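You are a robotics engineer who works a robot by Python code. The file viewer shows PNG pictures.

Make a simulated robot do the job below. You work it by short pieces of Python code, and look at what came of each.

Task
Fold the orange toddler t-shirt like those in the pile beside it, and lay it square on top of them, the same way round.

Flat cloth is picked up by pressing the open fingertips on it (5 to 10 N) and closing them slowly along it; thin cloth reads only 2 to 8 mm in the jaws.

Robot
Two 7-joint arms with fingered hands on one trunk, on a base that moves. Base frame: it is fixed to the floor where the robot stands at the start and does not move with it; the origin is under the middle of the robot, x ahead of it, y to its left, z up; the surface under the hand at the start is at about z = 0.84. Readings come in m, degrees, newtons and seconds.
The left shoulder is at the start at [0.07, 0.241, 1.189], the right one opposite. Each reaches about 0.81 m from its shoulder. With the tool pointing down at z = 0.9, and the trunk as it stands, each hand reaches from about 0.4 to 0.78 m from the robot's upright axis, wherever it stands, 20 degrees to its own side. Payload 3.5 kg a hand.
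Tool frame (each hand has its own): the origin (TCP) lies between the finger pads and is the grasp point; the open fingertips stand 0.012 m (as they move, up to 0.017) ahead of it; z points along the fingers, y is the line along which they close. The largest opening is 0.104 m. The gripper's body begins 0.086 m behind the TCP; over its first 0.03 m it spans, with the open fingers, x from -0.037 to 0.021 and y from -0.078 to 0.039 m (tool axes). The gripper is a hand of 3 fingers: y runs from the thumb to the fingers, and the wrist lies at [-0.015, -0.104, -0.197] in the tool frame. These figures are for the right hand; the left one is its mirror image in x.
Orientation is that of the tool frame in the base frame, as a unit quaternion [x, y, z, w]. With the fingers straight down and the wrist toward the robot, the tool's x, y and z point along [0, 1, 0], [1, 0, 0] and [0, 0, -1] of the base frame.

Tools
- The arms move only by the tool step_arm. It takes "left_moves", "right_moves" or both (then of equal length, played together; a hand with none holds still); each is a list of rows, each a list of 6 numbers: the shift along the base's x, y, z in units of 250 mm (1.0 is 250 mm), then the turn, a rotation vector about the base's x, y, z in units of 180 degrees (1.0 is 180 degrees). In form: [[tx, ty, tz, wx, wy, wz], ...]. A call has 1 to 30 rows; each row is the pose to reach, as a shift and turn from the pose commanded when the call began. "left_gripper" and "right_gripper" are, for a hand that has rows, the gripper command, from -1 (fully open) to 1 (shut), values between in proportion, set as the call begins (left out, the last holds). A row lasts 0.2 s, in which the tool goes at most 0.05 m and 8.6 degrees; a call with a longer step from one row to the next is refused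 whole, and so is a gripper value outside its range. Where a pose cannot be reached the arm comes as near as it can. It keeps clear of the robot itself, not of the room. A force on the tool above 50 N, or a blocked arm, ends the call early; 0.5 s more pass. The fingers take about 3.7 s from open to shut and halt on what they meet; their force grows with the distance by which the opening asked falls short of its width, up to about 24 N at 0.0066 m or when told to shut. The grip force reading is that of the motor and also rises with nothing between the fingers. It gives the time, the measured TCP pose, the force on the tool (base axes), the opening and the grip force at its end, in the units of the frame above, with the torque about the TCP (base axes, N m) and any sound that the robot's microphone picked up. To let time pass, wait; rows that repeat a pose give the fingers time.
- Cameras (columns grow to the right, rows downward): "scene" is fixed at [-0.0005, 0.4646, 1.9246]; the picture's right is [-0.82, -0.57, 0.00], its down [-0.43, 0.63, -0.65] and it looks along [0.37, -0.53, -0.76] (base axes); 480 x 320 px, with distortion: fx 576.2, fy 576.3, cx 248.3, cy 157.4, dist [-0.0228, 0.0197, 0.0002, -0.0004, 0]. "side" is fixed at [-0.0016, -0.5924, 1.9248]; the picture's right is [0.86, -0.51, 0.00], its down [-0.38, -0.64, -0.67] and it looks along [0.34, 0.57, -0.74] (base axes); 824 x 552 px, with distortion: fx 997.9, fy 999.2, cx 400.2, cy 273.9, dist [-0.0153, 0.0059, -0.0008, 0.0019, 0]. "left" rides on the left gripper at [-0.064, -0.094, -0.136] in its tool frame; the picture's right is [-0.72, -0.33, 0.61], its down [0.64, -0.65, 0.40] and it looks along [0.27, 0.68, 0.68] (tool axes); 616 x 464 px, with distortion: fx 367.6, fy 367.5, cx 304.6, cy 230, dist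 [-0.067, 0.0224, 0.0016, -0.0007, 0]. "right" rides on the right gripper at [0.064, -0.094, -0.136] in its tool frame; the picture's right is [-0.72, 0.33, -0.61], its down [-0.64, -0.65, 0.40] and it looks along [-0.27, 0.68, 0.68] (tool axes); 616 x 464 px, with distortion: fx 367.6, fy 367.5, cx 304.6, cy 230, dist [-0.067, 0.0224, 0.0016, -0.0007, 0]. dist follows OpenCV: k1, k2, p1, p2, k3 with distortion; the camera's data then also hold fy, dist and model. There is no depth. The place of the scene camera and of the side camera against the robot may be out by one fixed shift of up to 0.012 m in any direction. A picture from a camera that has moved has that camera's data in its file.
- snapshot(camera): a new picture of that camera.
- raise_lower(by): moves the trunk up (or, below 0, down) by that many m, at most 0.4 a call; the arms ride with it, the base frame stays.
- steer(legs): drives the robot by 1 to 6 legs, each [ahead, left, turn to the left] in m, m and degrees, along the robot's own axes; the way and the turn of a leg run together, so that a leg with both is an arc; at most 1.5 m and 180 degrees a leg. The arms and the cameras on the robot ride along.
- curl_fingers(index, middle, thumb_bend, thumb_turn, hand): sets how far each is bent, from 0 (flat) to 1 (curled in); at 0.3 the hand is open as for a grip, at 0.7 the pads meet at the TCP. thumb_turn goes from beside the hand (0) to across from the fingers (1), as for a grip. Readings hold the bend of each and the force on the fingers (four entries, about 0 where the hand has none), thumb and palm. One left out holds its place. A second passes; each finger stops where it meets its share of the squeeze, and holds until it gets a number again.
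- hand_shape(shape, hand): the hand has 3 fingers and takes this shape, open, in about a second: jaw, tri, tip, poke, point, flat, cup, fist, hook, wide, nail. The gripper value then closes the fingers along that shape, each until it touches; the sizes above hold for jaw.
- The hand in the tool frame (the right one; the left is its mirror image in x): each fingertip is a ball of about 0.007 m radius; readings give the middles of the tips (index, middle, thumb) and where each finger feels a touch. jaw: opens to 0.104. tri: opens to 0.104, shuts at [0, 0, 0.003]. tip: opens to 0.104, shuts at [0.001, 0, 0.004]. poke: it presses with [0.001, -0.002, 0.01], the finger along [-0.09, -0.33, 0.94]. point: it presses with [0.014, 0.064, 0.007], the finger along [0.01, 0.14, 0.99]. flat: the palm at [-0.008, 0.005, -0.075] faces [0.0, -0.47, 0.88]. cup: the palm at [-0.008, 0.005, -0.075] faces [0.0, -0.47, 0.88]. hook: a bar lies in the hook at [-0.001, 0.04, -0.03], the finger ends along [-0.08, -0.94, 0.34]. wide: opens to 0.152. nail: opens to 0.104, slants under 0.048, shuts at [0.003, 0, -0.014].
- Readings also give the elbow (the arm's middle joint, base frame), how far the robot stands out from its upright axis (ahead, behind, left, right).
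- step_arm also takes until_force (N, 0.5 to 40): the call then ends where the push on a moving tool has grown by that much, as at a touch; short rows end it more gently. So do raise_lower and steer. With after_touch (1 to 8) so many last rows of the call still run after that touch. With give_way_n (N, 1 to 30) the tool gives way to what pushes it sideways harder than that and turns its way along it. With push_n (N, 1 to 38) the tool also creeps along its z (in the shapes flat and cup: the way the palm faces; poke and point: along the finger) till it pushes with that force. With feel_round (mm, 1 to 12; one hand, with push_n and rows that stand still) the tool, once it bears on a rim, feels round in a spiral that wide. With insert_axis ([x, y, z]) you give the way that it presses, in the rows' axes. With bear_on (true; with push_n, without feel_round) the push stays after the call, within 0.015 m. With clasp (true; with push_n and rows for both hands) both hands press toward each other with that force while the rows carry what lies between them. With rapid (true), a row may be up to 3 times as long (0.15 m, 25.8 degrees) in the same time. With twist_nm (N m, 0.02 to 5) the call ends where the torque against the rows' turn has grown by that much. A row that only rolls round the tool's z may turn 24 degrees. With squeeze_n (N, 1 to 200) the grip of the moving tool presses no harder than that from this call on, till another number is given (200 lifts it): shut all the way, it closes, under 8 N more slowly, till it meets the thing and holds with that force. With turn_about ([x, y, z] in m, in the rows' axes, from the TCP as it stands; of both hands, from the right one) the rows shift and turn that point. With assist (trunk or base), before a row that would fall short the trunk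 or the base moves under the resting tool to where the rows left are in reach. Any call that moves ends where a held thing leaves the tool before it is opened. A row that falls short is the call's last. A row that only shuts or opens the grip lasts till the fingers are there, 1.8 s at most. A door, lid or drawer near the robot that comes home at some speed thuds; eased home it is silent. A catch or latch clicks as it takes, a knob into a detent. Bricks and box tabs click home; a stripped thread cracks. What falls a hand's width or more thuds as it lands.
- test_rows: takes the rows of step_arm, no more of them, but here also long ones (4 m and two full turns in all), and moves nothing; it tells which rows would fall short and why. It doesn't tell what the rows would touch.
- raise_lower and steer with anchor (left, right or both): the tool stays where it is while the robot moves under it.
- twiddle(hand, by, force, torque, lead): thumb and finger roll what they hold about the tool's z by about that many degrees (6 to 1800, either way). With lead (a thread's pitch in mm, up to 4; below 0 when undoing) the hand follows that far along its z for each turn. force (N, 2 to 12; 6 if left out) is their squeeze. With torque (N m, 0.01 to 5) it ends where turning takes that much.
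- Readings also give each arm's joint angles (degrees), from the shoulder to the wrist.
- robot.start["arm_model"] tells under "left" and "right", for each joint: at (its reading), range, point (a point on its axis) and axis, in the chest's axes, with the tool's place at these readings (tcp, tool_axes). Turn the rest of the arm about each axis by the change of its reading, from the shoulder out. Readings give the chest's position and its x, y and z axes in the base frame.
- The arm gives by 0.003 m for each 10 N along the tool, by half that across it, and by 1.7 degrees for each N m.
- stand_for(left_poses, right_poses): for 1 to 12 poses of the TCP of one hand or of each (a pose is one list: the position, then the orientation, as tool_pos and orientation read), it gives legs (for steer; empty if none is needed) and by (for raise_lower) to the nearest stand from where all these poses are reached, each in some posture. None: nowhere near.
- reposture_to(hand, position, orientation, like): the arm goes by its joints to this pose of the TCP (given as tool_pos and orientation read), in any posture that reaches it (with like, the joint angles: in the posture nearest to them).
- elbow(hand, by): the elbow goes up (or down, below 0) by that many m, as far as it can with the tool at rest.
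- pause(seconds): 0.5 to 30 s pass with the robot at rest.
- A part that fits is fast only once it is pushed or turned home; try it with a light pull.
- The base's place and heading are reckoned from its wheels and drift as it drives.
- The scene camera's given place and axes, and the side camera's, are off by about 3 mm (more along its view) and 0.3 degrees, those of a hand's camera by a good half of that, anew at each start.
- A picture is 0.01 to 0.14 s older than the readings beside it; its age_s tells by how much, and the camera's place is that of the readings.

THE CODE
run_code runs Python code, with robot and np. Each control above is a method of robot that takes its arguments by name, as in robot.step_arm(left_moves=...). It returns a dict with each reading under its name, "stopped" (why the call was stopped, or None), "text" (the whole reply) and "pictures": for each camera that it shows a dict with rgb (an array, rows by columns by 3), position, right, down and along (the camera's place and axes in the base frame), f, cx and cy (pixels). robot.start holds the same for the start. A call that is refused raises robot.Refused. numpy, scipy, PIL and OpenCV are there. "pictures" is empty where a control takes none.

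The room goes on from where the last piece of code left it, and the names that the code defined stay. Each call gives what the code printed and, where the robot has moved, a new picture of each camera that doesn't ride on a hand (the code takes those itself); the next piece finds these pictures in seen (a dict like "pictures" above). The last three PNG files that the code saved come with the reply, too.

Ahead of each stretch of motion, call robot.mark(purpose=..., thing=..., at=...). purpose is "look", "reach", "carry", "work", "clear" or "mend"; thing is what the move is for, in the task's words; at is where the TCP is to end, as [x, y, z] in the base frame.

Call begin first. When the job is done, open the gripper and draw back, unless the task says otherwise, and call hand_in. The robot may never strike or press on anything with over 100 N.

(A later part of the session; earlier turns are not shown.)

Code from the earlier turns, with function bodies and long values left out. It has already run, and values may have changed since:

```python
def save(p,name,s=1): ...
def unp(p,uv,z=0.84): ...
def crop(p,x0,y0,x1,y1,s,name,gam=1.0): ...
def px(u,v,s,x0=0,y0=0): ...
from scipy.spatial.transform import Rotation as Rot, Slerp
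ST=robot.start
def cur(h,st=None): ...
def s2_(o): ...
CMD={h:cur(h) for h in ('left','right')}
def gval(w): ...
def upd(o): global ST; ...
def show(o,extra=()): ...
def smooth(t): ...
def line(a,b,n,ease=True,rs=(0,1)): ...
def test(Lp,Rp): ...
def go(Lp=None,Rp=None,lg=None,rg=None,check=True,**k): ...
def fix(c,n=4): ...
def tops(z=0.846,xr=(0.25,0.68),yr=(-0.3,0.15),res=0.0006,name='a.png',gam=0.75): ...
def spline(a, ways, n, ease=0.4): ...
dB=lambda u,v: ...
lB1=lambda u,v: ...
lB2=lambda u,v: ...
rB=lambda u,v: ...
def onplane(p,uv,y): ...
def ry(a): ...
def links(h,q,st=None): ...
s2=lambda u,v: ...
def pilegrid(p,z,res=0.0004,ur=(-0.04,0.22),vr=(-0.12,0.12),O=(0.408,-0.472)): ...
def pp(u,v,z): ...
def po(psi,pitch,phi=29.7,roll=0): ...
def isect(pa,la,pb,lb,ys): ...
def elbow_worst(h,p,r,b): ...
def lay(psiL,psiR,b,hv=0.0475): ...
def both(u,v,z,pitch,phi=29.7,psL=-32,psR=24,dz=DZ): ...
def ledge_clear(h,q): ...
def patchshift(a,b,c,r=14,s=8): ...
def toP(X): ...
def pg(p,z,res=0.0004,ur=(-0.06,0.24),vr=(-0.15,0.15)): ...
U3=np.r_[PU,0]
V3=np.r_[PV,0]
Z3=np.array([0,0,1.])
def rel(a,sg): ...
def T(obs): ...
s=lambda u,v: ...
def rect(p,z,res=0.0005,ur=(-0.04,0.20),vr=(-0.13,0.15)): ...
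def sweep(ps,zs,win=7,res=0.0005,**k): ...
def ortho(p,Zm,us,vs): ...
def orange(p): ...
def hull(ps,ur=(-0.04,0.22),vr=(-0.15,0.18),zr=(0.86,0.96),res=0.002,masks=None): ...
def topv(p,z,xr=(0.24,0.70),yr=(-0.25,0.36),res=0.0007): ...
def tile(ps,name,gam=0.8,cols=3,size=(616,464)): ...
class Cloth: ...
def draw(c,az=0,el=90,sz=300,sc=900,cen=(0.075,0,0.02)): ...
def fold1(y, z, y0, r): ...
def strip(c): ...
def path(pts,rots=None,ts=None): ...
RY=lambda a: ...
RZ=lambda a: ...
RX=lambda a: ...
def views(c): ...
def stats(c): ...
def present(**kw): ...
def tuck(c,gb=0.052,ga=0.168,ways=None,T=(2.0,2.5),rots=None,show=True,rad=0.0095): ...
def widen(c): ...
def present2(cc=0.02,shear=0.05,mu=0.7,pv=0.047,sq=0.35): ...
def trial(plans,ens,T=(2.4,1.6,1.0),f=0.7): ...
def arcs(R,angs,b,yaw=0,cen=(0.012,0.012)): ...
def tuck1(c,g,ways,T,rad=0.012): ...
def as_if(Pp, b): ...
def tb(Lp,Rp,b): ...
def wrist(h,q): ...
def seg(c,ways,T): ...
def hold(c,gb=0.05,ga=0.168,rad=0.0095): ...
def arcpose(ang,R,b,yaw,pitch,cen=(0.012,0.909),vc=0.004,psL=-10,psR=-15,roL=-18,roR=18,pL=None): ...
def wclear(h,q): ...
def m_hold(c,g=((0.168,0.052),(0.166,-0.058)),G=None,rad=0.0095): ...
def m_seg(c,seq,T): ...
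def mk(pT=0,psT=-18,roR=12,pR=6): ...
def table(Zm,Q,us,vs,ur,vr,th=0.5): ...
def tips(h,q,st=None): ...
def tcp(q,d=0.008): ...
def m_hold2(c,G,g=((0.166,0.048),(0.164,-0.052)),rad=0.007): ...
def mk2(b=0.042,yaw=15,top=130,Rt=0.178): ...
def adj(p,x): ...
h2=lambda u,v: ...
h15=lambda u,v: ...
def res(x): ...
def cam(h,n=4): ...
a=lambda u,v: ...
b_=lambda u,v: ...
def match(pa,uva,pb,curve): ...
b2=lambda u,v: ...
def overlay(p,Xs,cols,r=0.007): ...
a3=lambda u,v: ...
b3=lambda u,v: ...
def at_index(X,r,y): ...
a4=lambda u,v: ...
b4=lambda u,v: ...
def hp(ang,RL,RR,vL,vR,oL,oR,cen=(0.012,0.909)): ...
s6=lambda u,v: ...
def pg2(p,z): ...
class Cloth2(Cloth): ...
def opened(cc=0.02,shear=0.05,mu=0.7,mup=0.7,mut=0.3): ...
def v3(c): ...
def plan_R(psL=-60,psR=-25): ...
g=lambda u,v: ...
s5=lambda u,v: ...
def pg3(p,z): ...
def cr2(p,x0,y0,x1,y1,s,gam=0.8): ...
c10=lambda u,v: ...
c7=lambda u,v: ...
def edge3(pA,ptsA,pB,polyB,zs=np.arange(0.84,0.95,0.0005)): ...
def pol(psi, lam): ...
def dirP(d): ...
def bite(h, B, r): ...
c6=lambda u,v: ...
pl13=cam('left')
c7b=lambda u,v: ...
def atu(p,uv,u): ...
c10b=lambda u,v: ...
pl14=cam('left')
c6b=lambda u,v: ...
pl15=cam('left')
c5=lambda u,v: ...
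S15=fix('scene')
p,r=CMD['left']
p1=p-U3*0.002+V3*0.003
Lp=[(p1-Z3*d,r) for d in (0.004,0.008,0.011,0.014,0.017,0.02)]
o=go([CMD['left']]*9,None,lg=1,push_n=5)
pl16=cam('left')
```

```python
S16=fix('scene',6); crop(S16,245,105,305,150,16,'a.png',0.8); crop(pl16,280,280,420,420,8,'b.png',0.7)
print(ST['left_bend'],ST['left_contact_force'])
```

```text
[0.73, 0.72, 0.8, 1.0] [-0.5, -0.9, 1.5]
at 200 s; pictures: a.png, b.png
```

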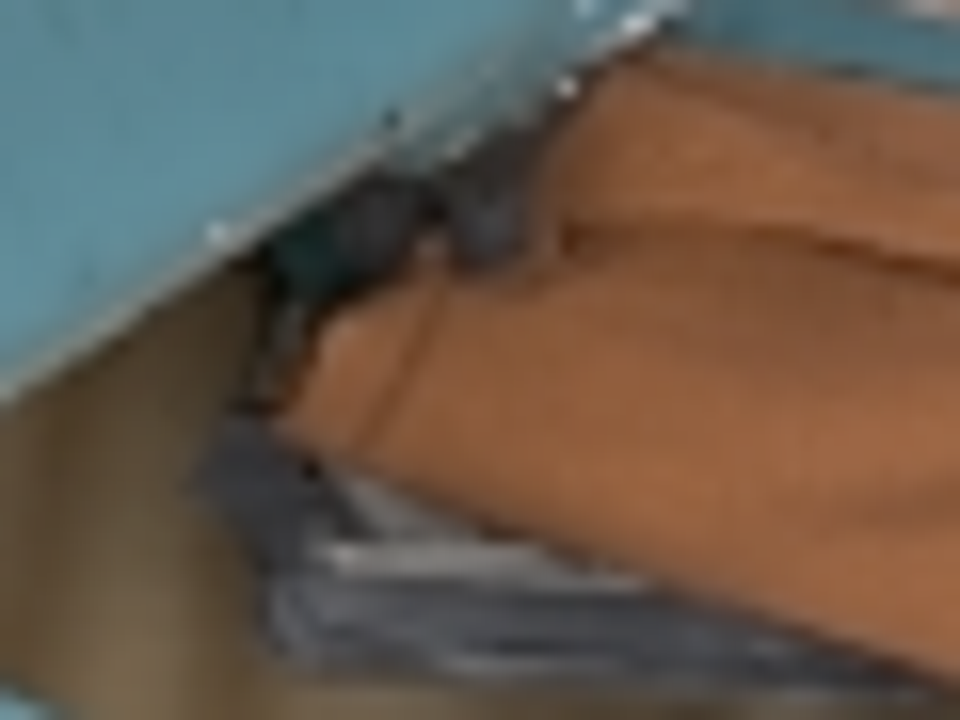

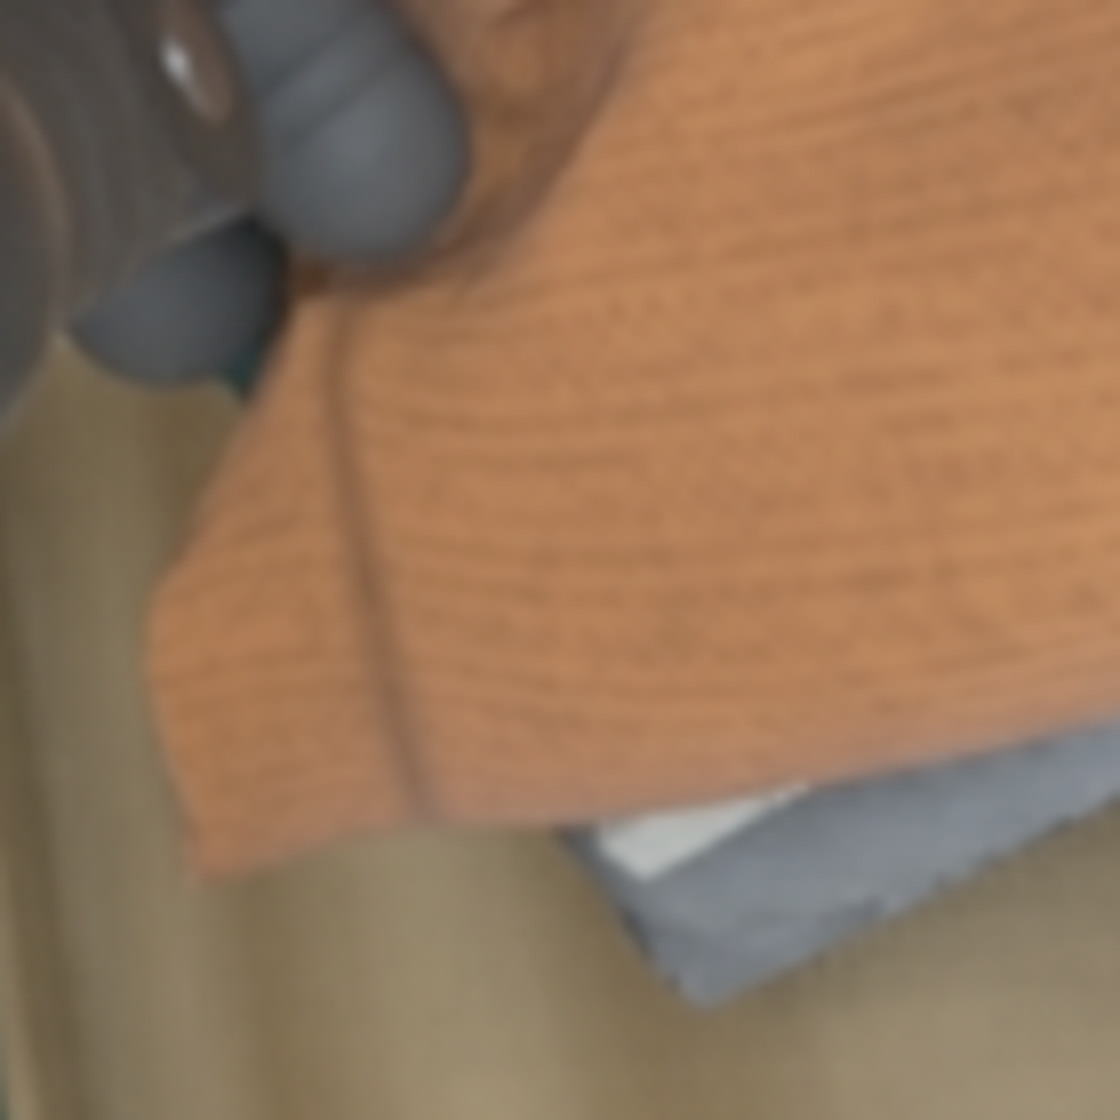

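```python
c16=lambda u,v: px(u,v,16,245,105); c8=lambda u,v: px(u,v,8,280,280)
print('corner',T([(S16,c16(275,425)),(pl16,c8(203,882))]))
print('stitch',T([(S16,c16(358,460)),(pl16,c8(425,822))]))
print('hem kink',T([(S16,c16(325,325)),(pl16,c8(148,615))]))
print('stitch in',T([(S16,c16(440,280)),(pl16,c8(343,305))]))
print('white',T([(S16,c16(325,553)),(pl16,c8(648,878))]))
print('index',T([(S16,c16(490,225)),(pl16,c8(358,155))]), tips('left',cur('left')))
edge3(pl16,[c8(*q) for q in [(425,822),(560,825),(700,805),(850,772),(1000,740),(1119,715)]],S16,[c16(*q) for q in [(275,425),(358,462),(480,520),(640,578),(800,622),(959,680)]])
```

```text
corner (array([0.1514, 0.0753, 0.9037]), array([0.0019, 0.0019]))
stitch (array([0.1387, 0.0759, 0.8982]), array([0.0017, 0.0017]))
hem kink (array([0.145 , 0.063 , 0.9129]), array([0.002, 0.002]))
stitch in (array([0.1284, 0.0497, 0.9102]), array([0.002, 0.002]))
white (array([0.1418, 0.0733, 0.8716]), array([0.004, 0.004]))
index (array([0.1213, 0.0449, 0.9169]), array([0.0027, 0.0027])) [array([0.12  , 0.0457, 0.9163]), array([0.1364, 0.0467, 0.9145]), array([0.1282, 0.0354, 0.9234])]
[0.1361 0.0781 0.9   ] 0.06
[0.1281 0.0813 0.899 ] 0.04
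[0.1208 0.0826 0.896 ] 0.03
[0.1126 0.0836 0.8935] 0.09
[0.1047 0.0846 0.891 ] 0.09
[0.0984 0.0856 0.8895] 0.02
at 200 s; pictures: none, as the robot has not moved
```

```python
CMD['left']=cur('left')
o=upd(robot.curl_fingers(thumb_bend=0.3,hand='left')); show(o); print(tips('left',cur('left')),o['left_bend'])
def about(h,pt_tool,Xw,r): return (np.array(Xw)-r.apply(pt_tool),r)
Ft=np.array(ST['left_fingertips'][0]); F0=cur('left')[0]+cur('left')[1].apply(Ft); print(toP(F0))
sl=Slerp([0,1],Rot.concatenate([CMD['left'][1],pol(-95,40)]))
Lp=[about('left',Ft,F0+Z3*0.002*min(1,i/2)+U3*0.003*i/7,sl(0.5*i/7+0.5*smooth(i/7))) for i in range(1,8)]
print(s2_(test(Lp,None)))
o=go(Lp,None); show(o); print(tips('left',cur('left')),o['left_elbow'])
pl17=cam('left'); crop(pl17,240,170,520,400,5,'a.png',0.7)
```

```text
t 200.9 stopped None
left [0.4948, -0.3701, 0.916] F [-0.2, 0.3, -0.5] open 0.0 gf 0.2 ff [0.0, 0.1, 0.0, 0.1, 0.0, 0.1] tips [[-0.004, -0.0071, -0.0033], [0.0107, -0.0017, 0.0009], [0.0017, 0.0049, -0.0049]]
right [0.4375, -0.6262, 0.9556] F [-0.2, 0.4, -0.1] open 0.0 gf 24.3 ff [0.0, 0.0, 0.0, 0.1, 0.0, 0.1] tips [[0.0021, 0.009, 0.0035], [-0.01, 0.002, 0.0038], [0.0011, -0.0048, 0.0028]]
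[array([0.1209, 0.0521, 0.9189]), array([0.1362, 0.0487, 0.915 ]), array([0.1282, 0.0412, 0.9212])] [0.75, 0.73, 0.8, 1.0]
[0.1209 0.0521 0.9189]
['l:ok', 'r:ok']
t 202.3 stopped stopped in row 6 (left hand): the held thing left the tool; the commanded pose is now the measured one
left [0.4965, -0.3709, 0.922] F [-0.3, 0.7, -1.0] open 0.0 gf 0.1 ff [0.0, 0.0, 0.0, 0.0, 0.0, 0.0] tips [[-0.004, -0.0071, -0.0033], [0.0107, -0.0017, 0.0009], [0.0017, 0.0049, -0.0049]]
right [0.4375, -0.626, 0.9557] F [-0.3, 0.1, 0.0] open 0.0 gf 23.9 ff [0.0, 0.1, 0.0, 0.0, 0.0, 0.0] tips [[0.0021, 0.009, 0.0035], [-0.01, 0.002, 0.0038], [0.0011, -0.0048, 0.0028]]
[array([0.1232, 0.0519, 0.9212]), array([0.1377, 0.0446, 0.9202]), array([0.1287, 0.0423, 0.9287])] [0.392, 0.075, 1.107]
at 202 s; pictures: scene, side, a.png
```

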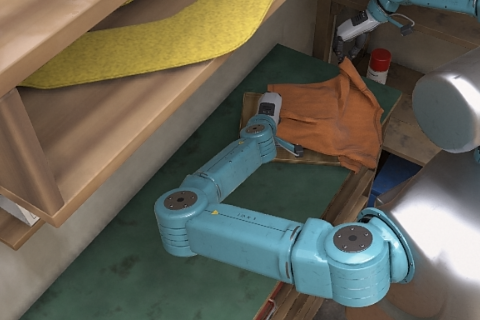

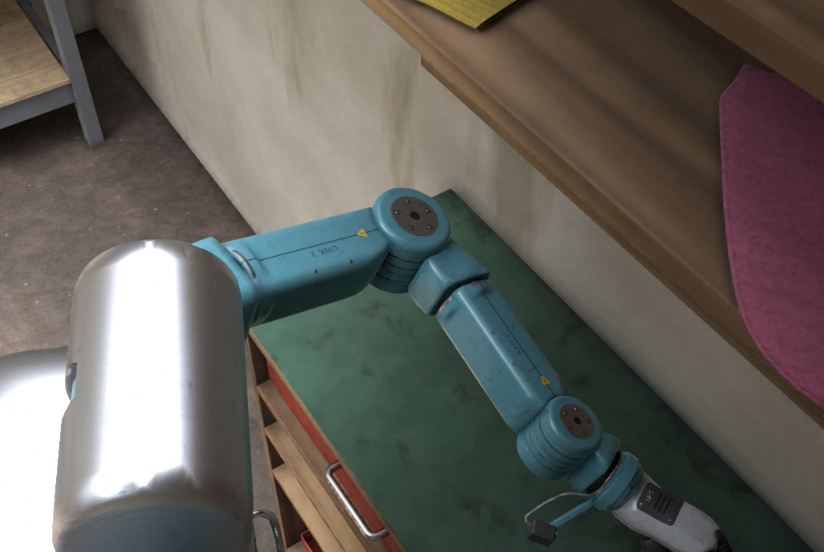

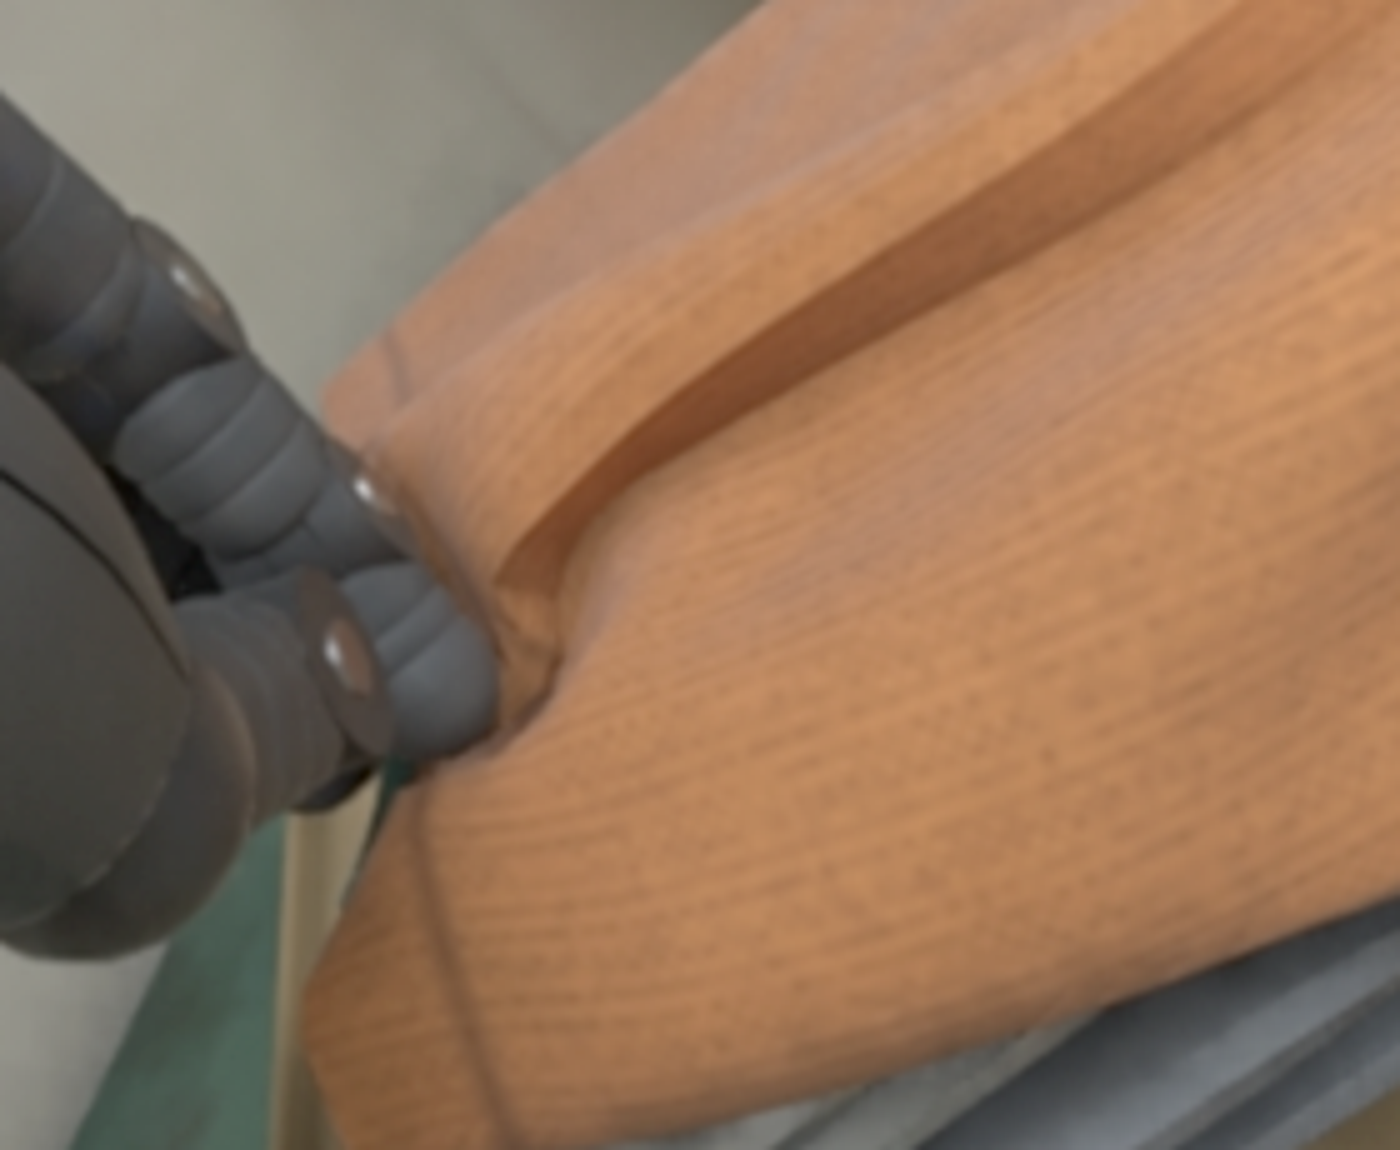

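```python
CMD['left']=cur('left'); rH3=pol(-95,40)
a1=bite('left',pp(0.130,0.083,0.924),rH3)
Lp=spline(CMD['left'],[(pp(0.126,0.056,0.932),CMD['left'][1]),a1],5)+[a1]*3
o=go(Lp,None,lg=gval(0.042)); show(o); print(tips('left',cur('left')),o['left_bend'])
pl18=cam('left'); crop(pl18,240,170,520,440,4,'a.png',0.7)
```

```text
t 204.2 stopped None
left [0.4793, -0.3335, 0.9264] F [0.0, 0.2, -1.3] open 0.0405 gf 0.0 ff [0.0, 0.0, 0.0, 0.0, 0.1, 0.1] tips [[-0.0068, 0.0281, 0.0044], [0.0115, 0.0282, 0.004], [0.0001, -0.0286, 0.003]]
right [0.4375, -0.6262, 0.9556] F [-0.9, -0.1, -0.2] open 0.0 gf 23.8 ff [0.1, 0.0, 0.0, 0.0, 0.0, 0.0] tips [[0.0021, 0.009, 0.0035], [-0.01, 0.002, 0.0038], [0.0011, -0.0048, 0.0028]]
[array([0.1216, 0.0612, 0.941 ]), array([0.1399, 0.0598, 0.9414]), array([0.1324, 0.105 , 0.9058])] [0.54, 0.54, 0.54, 1.0]
at 204 s; pictures: scene, side, a.png
```

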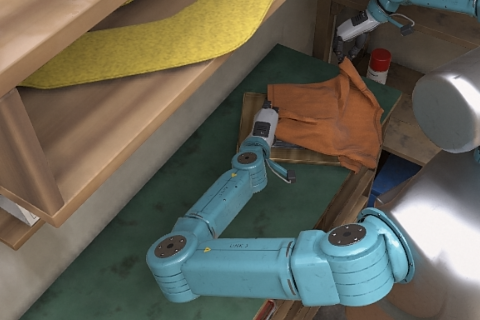

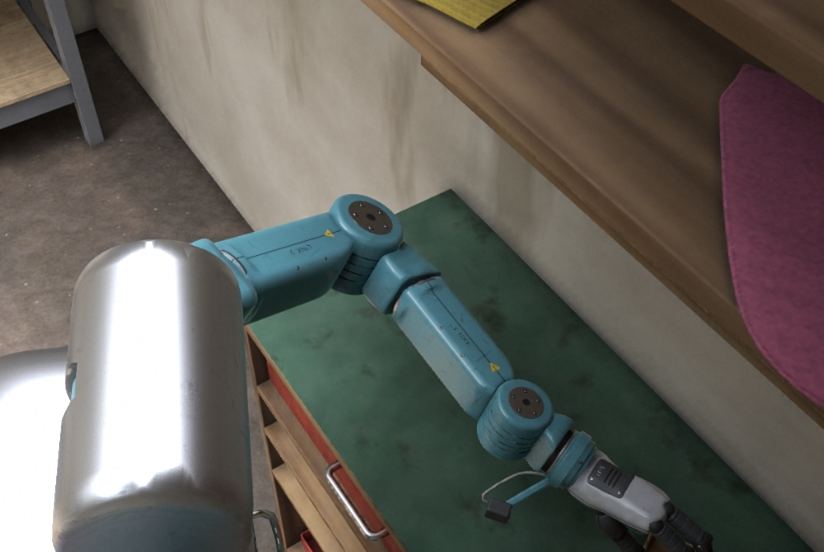

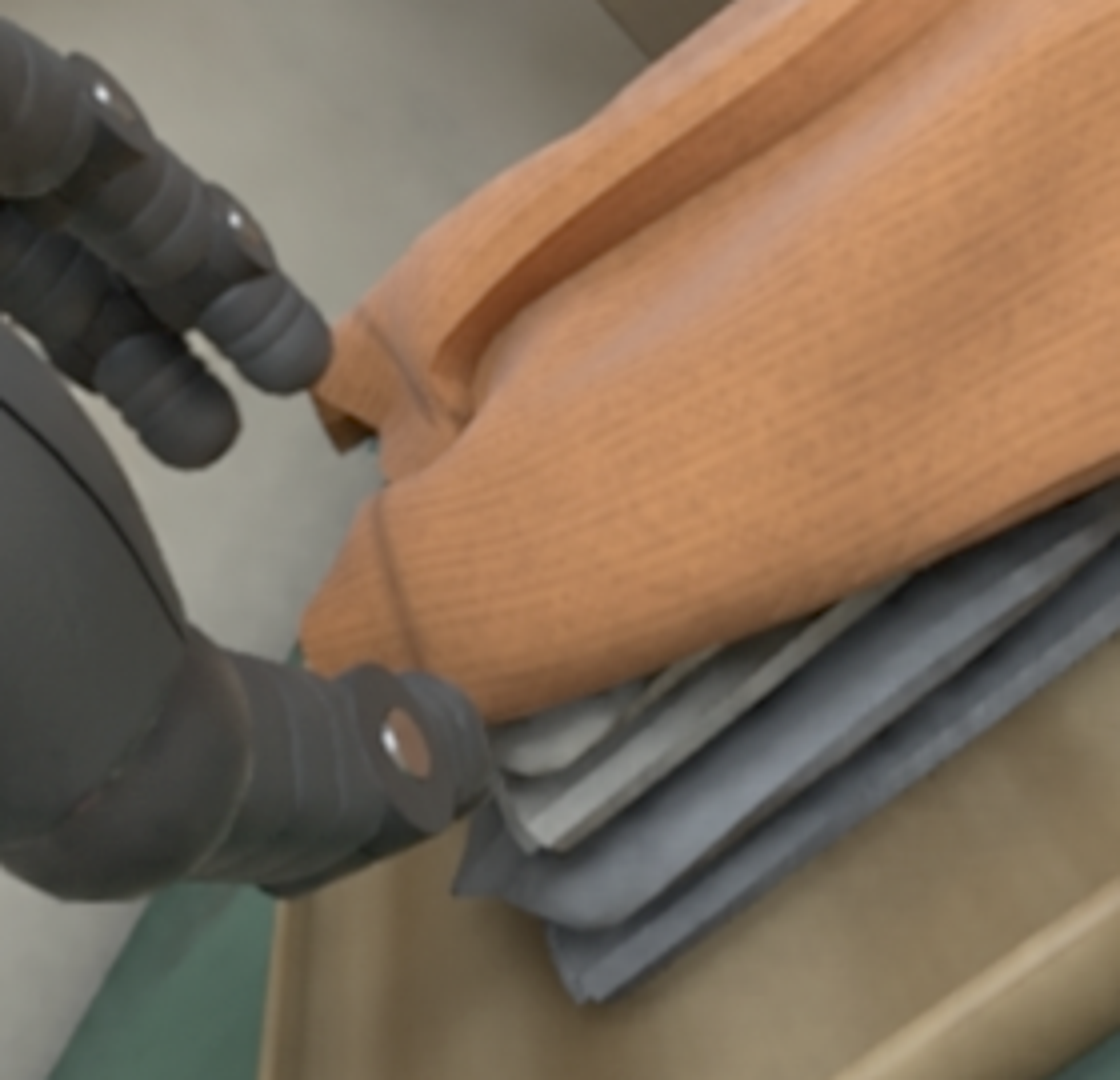

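```python
def TF(u,Tv,Tz,Fv,Fz,psi=-95):
    lam=np.degrees(np.arctan2(Fz-Tz,Tv-Fv)); r=pol(psi,lam)
    return bite('left',pp(u,(Tv+Fv)/2,(Tz+Fz)/2),r)
a2=TF(0.131,0.093,0.886,0.049,0.923); a3=TF(0.131,0.077,0.888,0.033,0.924)
Lp=line(CMD['left'],a2,3)+line(a2,a3,3)
o=go(Lp,None,until_force=3); show(o); print(tips('left',cur('left')))
pl19=cam('left'); crop(pl19,240,170,520,400,5,'a.png',0.7)
```

```text
t 206.3 stopped None
left [0.494, -0.3576, 0.909] F [-0.5, 0.4, -1.4] open 0.0408 gf 0.1 ff [0.0, 0.1, 0.0, 0.0, 0.4, 0.1] tips [[-0.0068, 0.0281, 0.0044], [0.0115, 0.0282, 0.004], [0.0001, -0.0286, 0.003]]
right [0.4375, -0.6261, 0.9556] F [-0.2, 0.0, 0.0] open 0.0 gf 23.7 ff [0.0, 0.0, 0.0, 0.0, 0.0, 0.0] tips [[0.0021, 0.009, 0.0035], [-0.01, 0.002, 0.0038], [0.0011, -0.0048, 0.0028]]
[array([0.1224, 0.0329, 0.9234]), array([0.1407, 0.0315, 0.9238]), array([0.1333, 0.0769, 0.8886])]
at 206 s; pictures: scene, side, a.png
```

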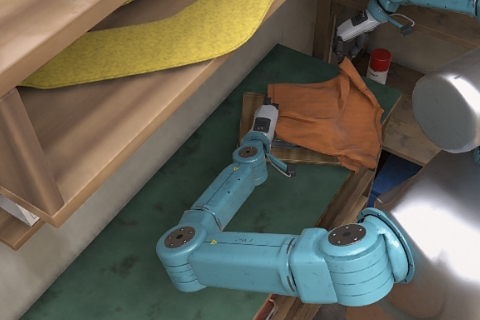

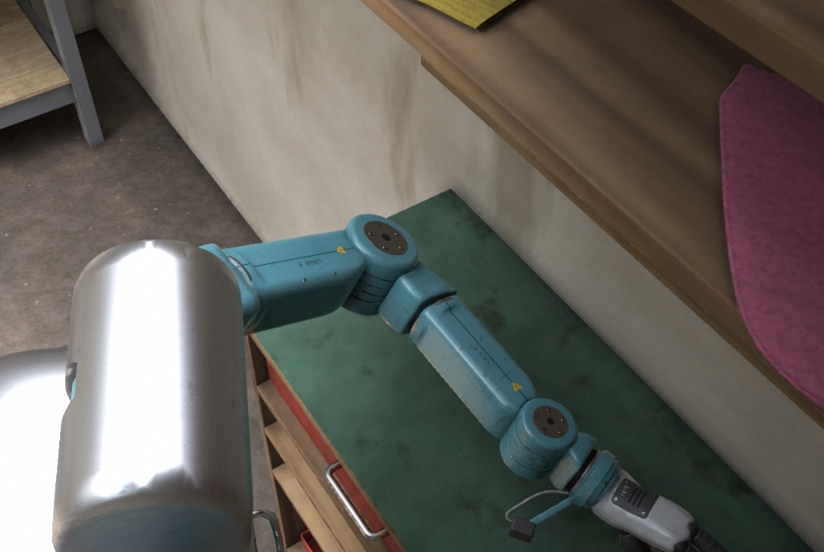

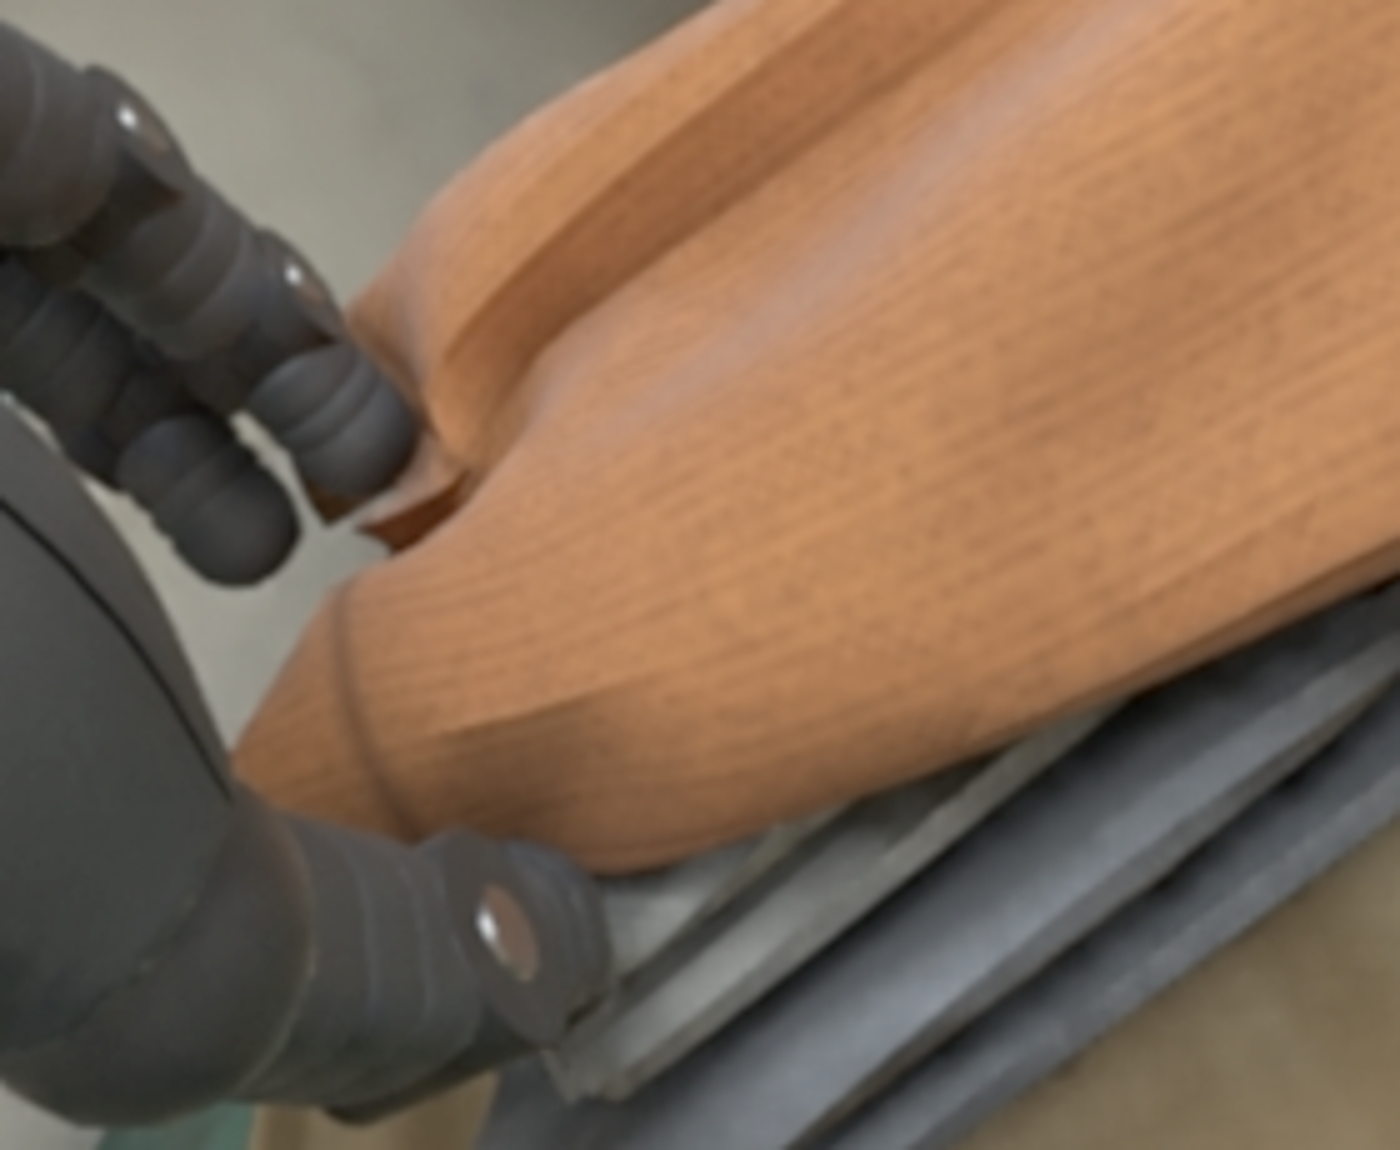

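```python
b1=TF(0.131,0.0785,0.900,0.036,0.924); b2=TF(0.132,0.075,0.909,0.039,0.922)
Lp=line(CMD['left'],b1,2,ease=False)+line(b1,b2,2,ease=False)
o=go(Lp,None,lg=gval(0.024)); show(o); print(tips('left',cur('left')))
pl20=cam('left'); crop(pl20,240,170,520,400,5,'a.png',0.7)
```

```text
t 211.1 stopped None
left [0.4941, -0.3561, 0.9185] F [-0.8, -0.9, -0.5] open 0.018 gf 4.2 ff [0.0, 0.0, 0.0, 0.0, 0.0, 0.0] tips [[-0.0061, 0.0099, 0.0021], [0.0108, 0.0136, 0.0025], [-0.0015, -0.0072, 0.0004]]
right [0.4375, -0.626, 0.9555] F [-0.1, 0.1, -0.1] open 0.0 gf 24.0 ff [0.0, 0.0, 0.0, 0.0, 0.1, 0.0] tips [[0.0021, 0.009, 0.0035], [-0.01, 0.002, 0.0038], [0.0011, -0.0048, 0.0028]]
[array([0.1253, 0.0486, 0.9199]), array([0.1418, 0.0435, 0.9208]), array([0.1313, 0.0647, 0.9156])]
at 211 s; pictures: scene, side, a.png
```

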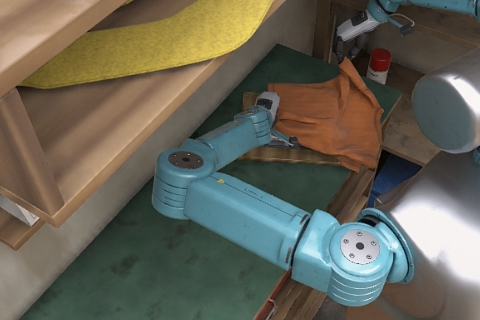

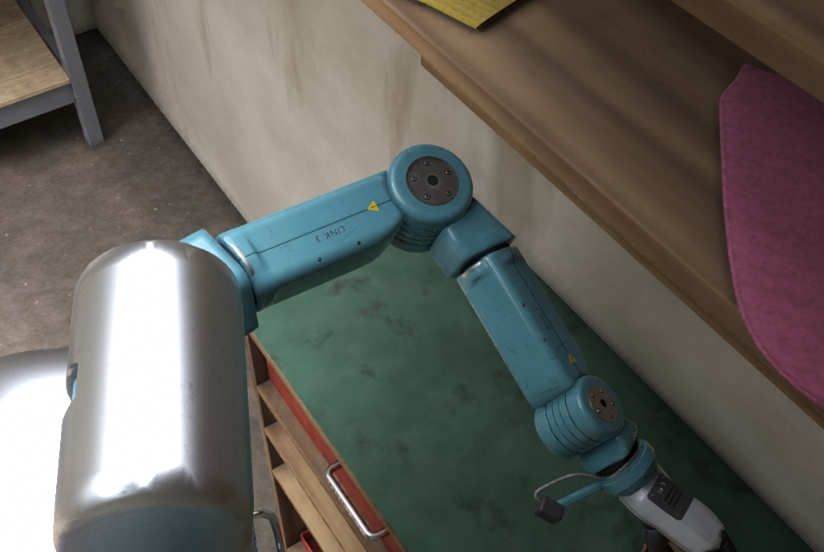

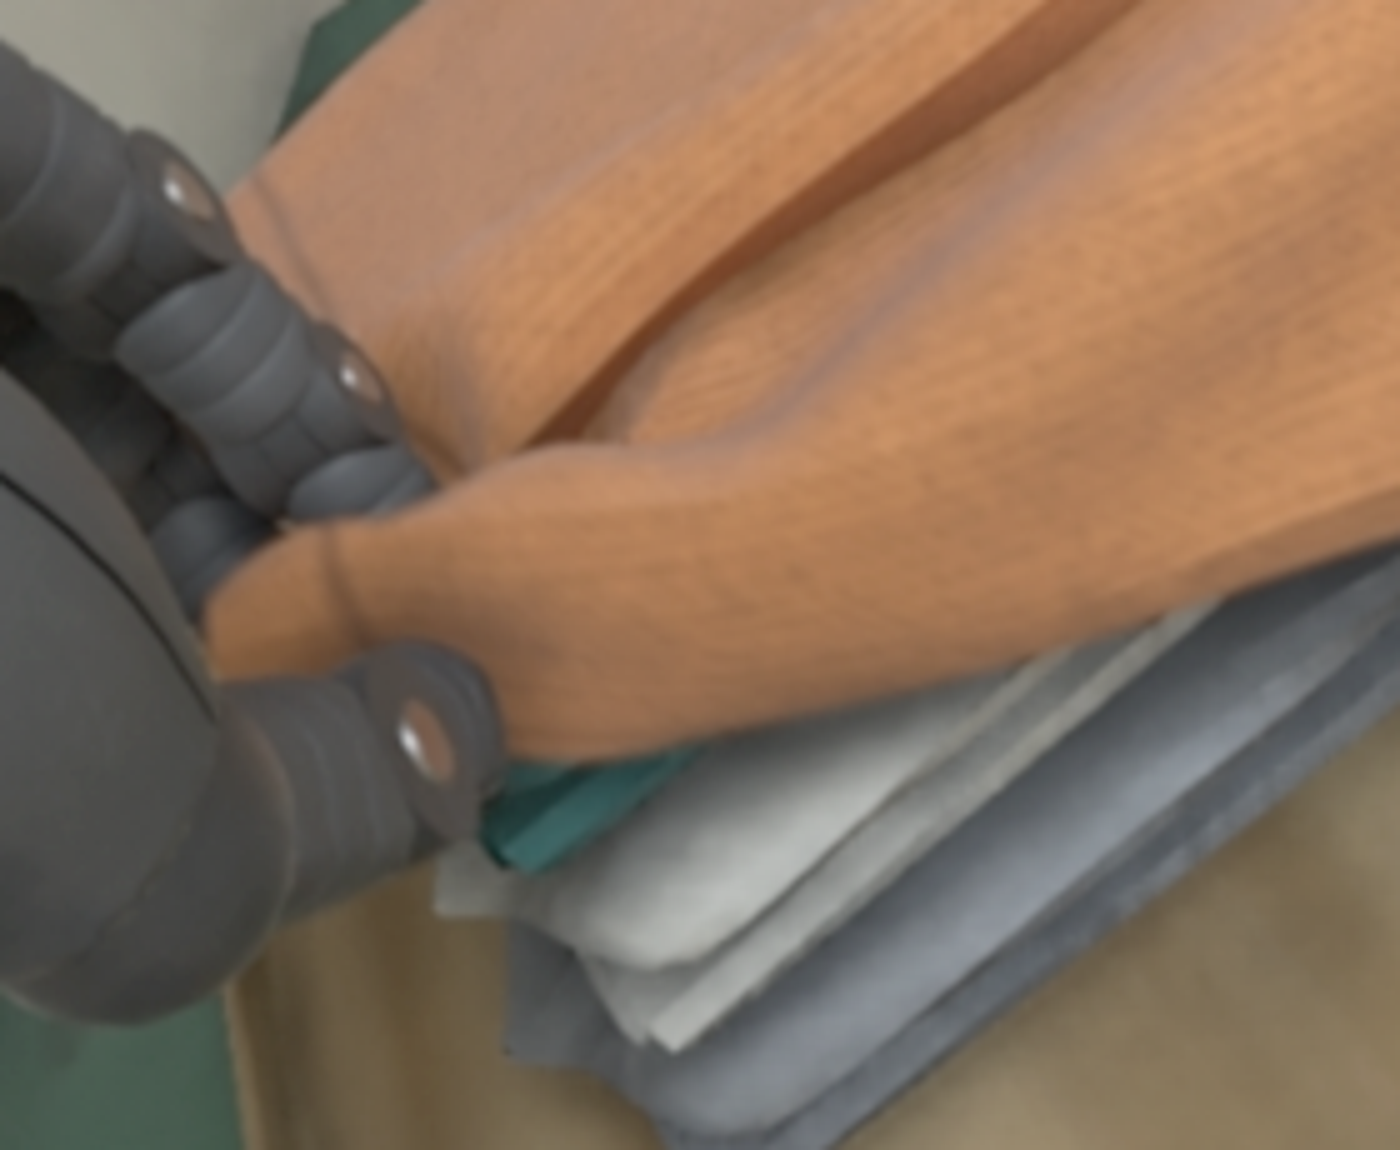

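```python
o=go([CMD['left']]*1,None,lg=1); show(o); print(tips('left',cur('left')))
pl21=cam('left'); crop(pl21,240,170,520,400,5,'a.png',0.7)
```

```text
t 214.1 stopped None
left [0.4939, -0.3566, 0.919] F [-1.2, -1.1, -0.1] open 0.0067 gf 24.0 ff [0.0, 0.1, 0.0, 0.0, 0.1, 0.0] tips [[-0.0048, 0.0074, 0.003], [0.0114, 0.0073, 0.0009], [0.0035, -0.0051, 0.0]]
right [0.4374, -0.6262, 0.9556] F [-0.5, 0.2, -0.3] open 0.0 gf 24.6 ff [0.0, 0.0, 0.1, 0.0, 0.1, 0.0] tips [[0.0021, 0.009, 0.0035], [-0.01, 0.002, 0.0038], [0.0011, -0.0048, 0.0028]]
[array([0.1263, 0.0502, 0.9187]), array([0.1425, 0.0495, 0.9207]), array([0.1357, 0.0621, 0.9172])]
at 214 s; pictures: scene, side, a.png
```

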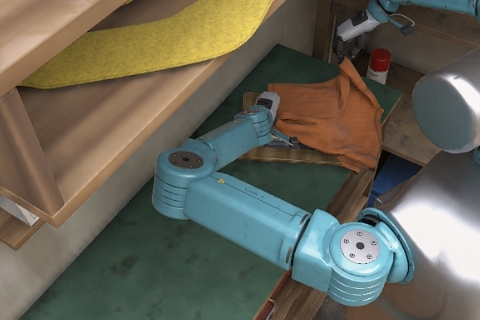

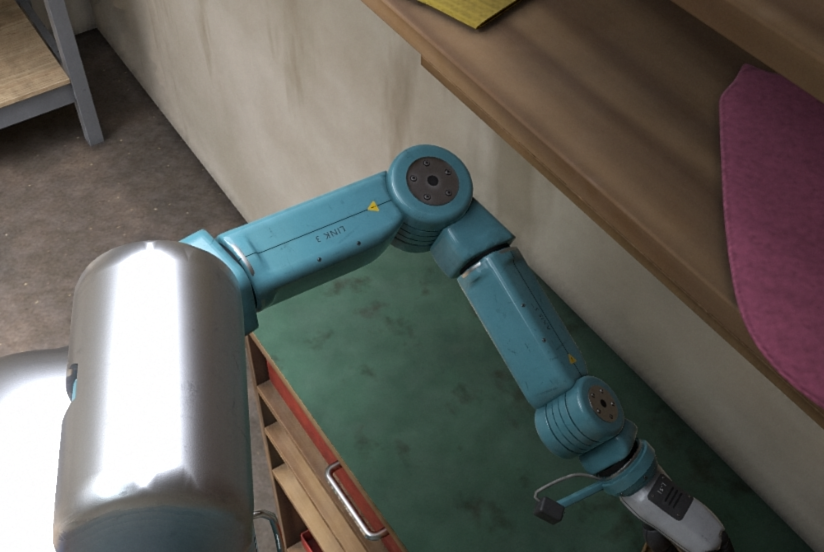

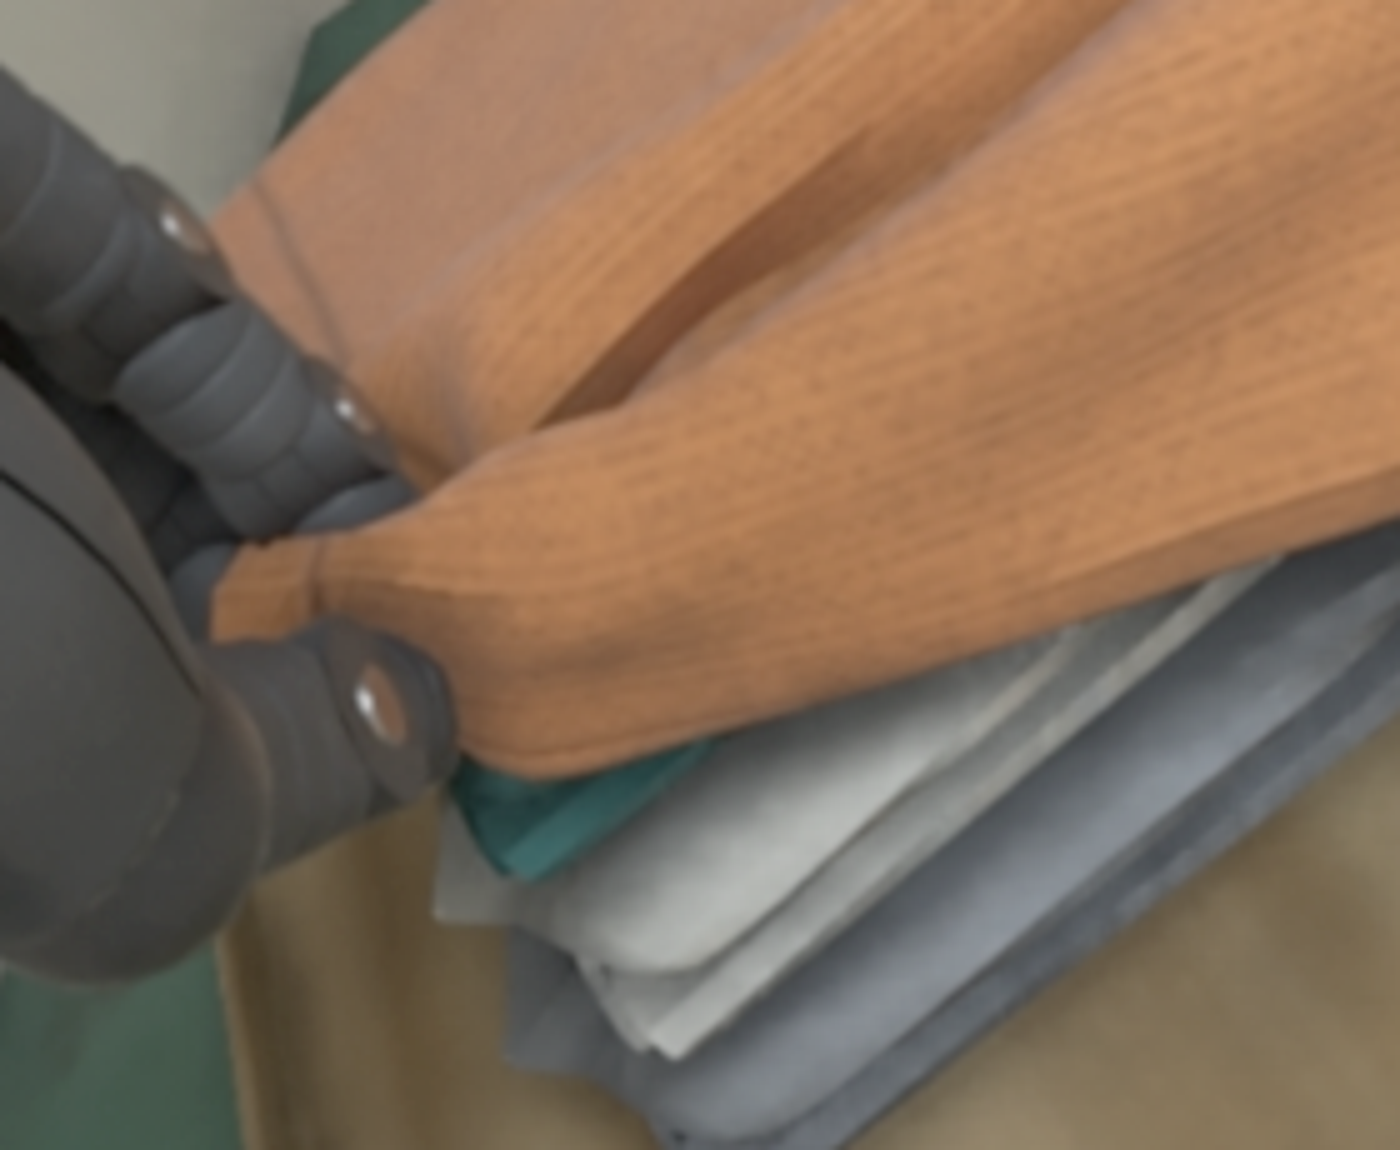

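```python
robot.mark(purpose='mend',thing='orange t-shirt: draw the left hem corner out to unroll the pleat',at=pp(0.135,0.122,0.928).tolist())
rH4=CMD['left'][1]
Lp=spline(CMD['left'],[(pp(0.133,0.072,0.927),rH4),(pp(0.135,0.122,0.928),rH4)],8)
o=go(Lp,None); show(o)
pl22=cam('left'); S22=fix('scene'); pr22=cam('right')
save(np.hstack([pl22['rgb'],pr22['rgb']]),'a.png',1.5); crop(S22,220,40,420,220,5,'b.png',0.8)
```

```text
t 216.3 stopped None
left [0.4653, -0.2993, 0.9278] F [-0.9, -0.6, -1.0] open 0.0025 gf 24.2 ff [0.0, 0.0, 0.0, 0.0, 0.0, 0.0] tips [[-0.0082, 0.0044, 0.0026], [0.012, 0.008, 0.0035], [0.0043, -0.003, 0.0006]]
right [0.4375, -0.6261, 0.9554] F [0.2, 0.1, -0.4] open 0.0 gf 24.0 ff [0.0, 0.0, 0.0, 0.1, 0.0, 0.0] tips [[0.0021, 0.009, 0.0035], [-0.01, 0.002, 0.0038], [0.0011, -0.0048, 0.0028]]
at 216 s; pictures: scene, side, a.png, b.png
```

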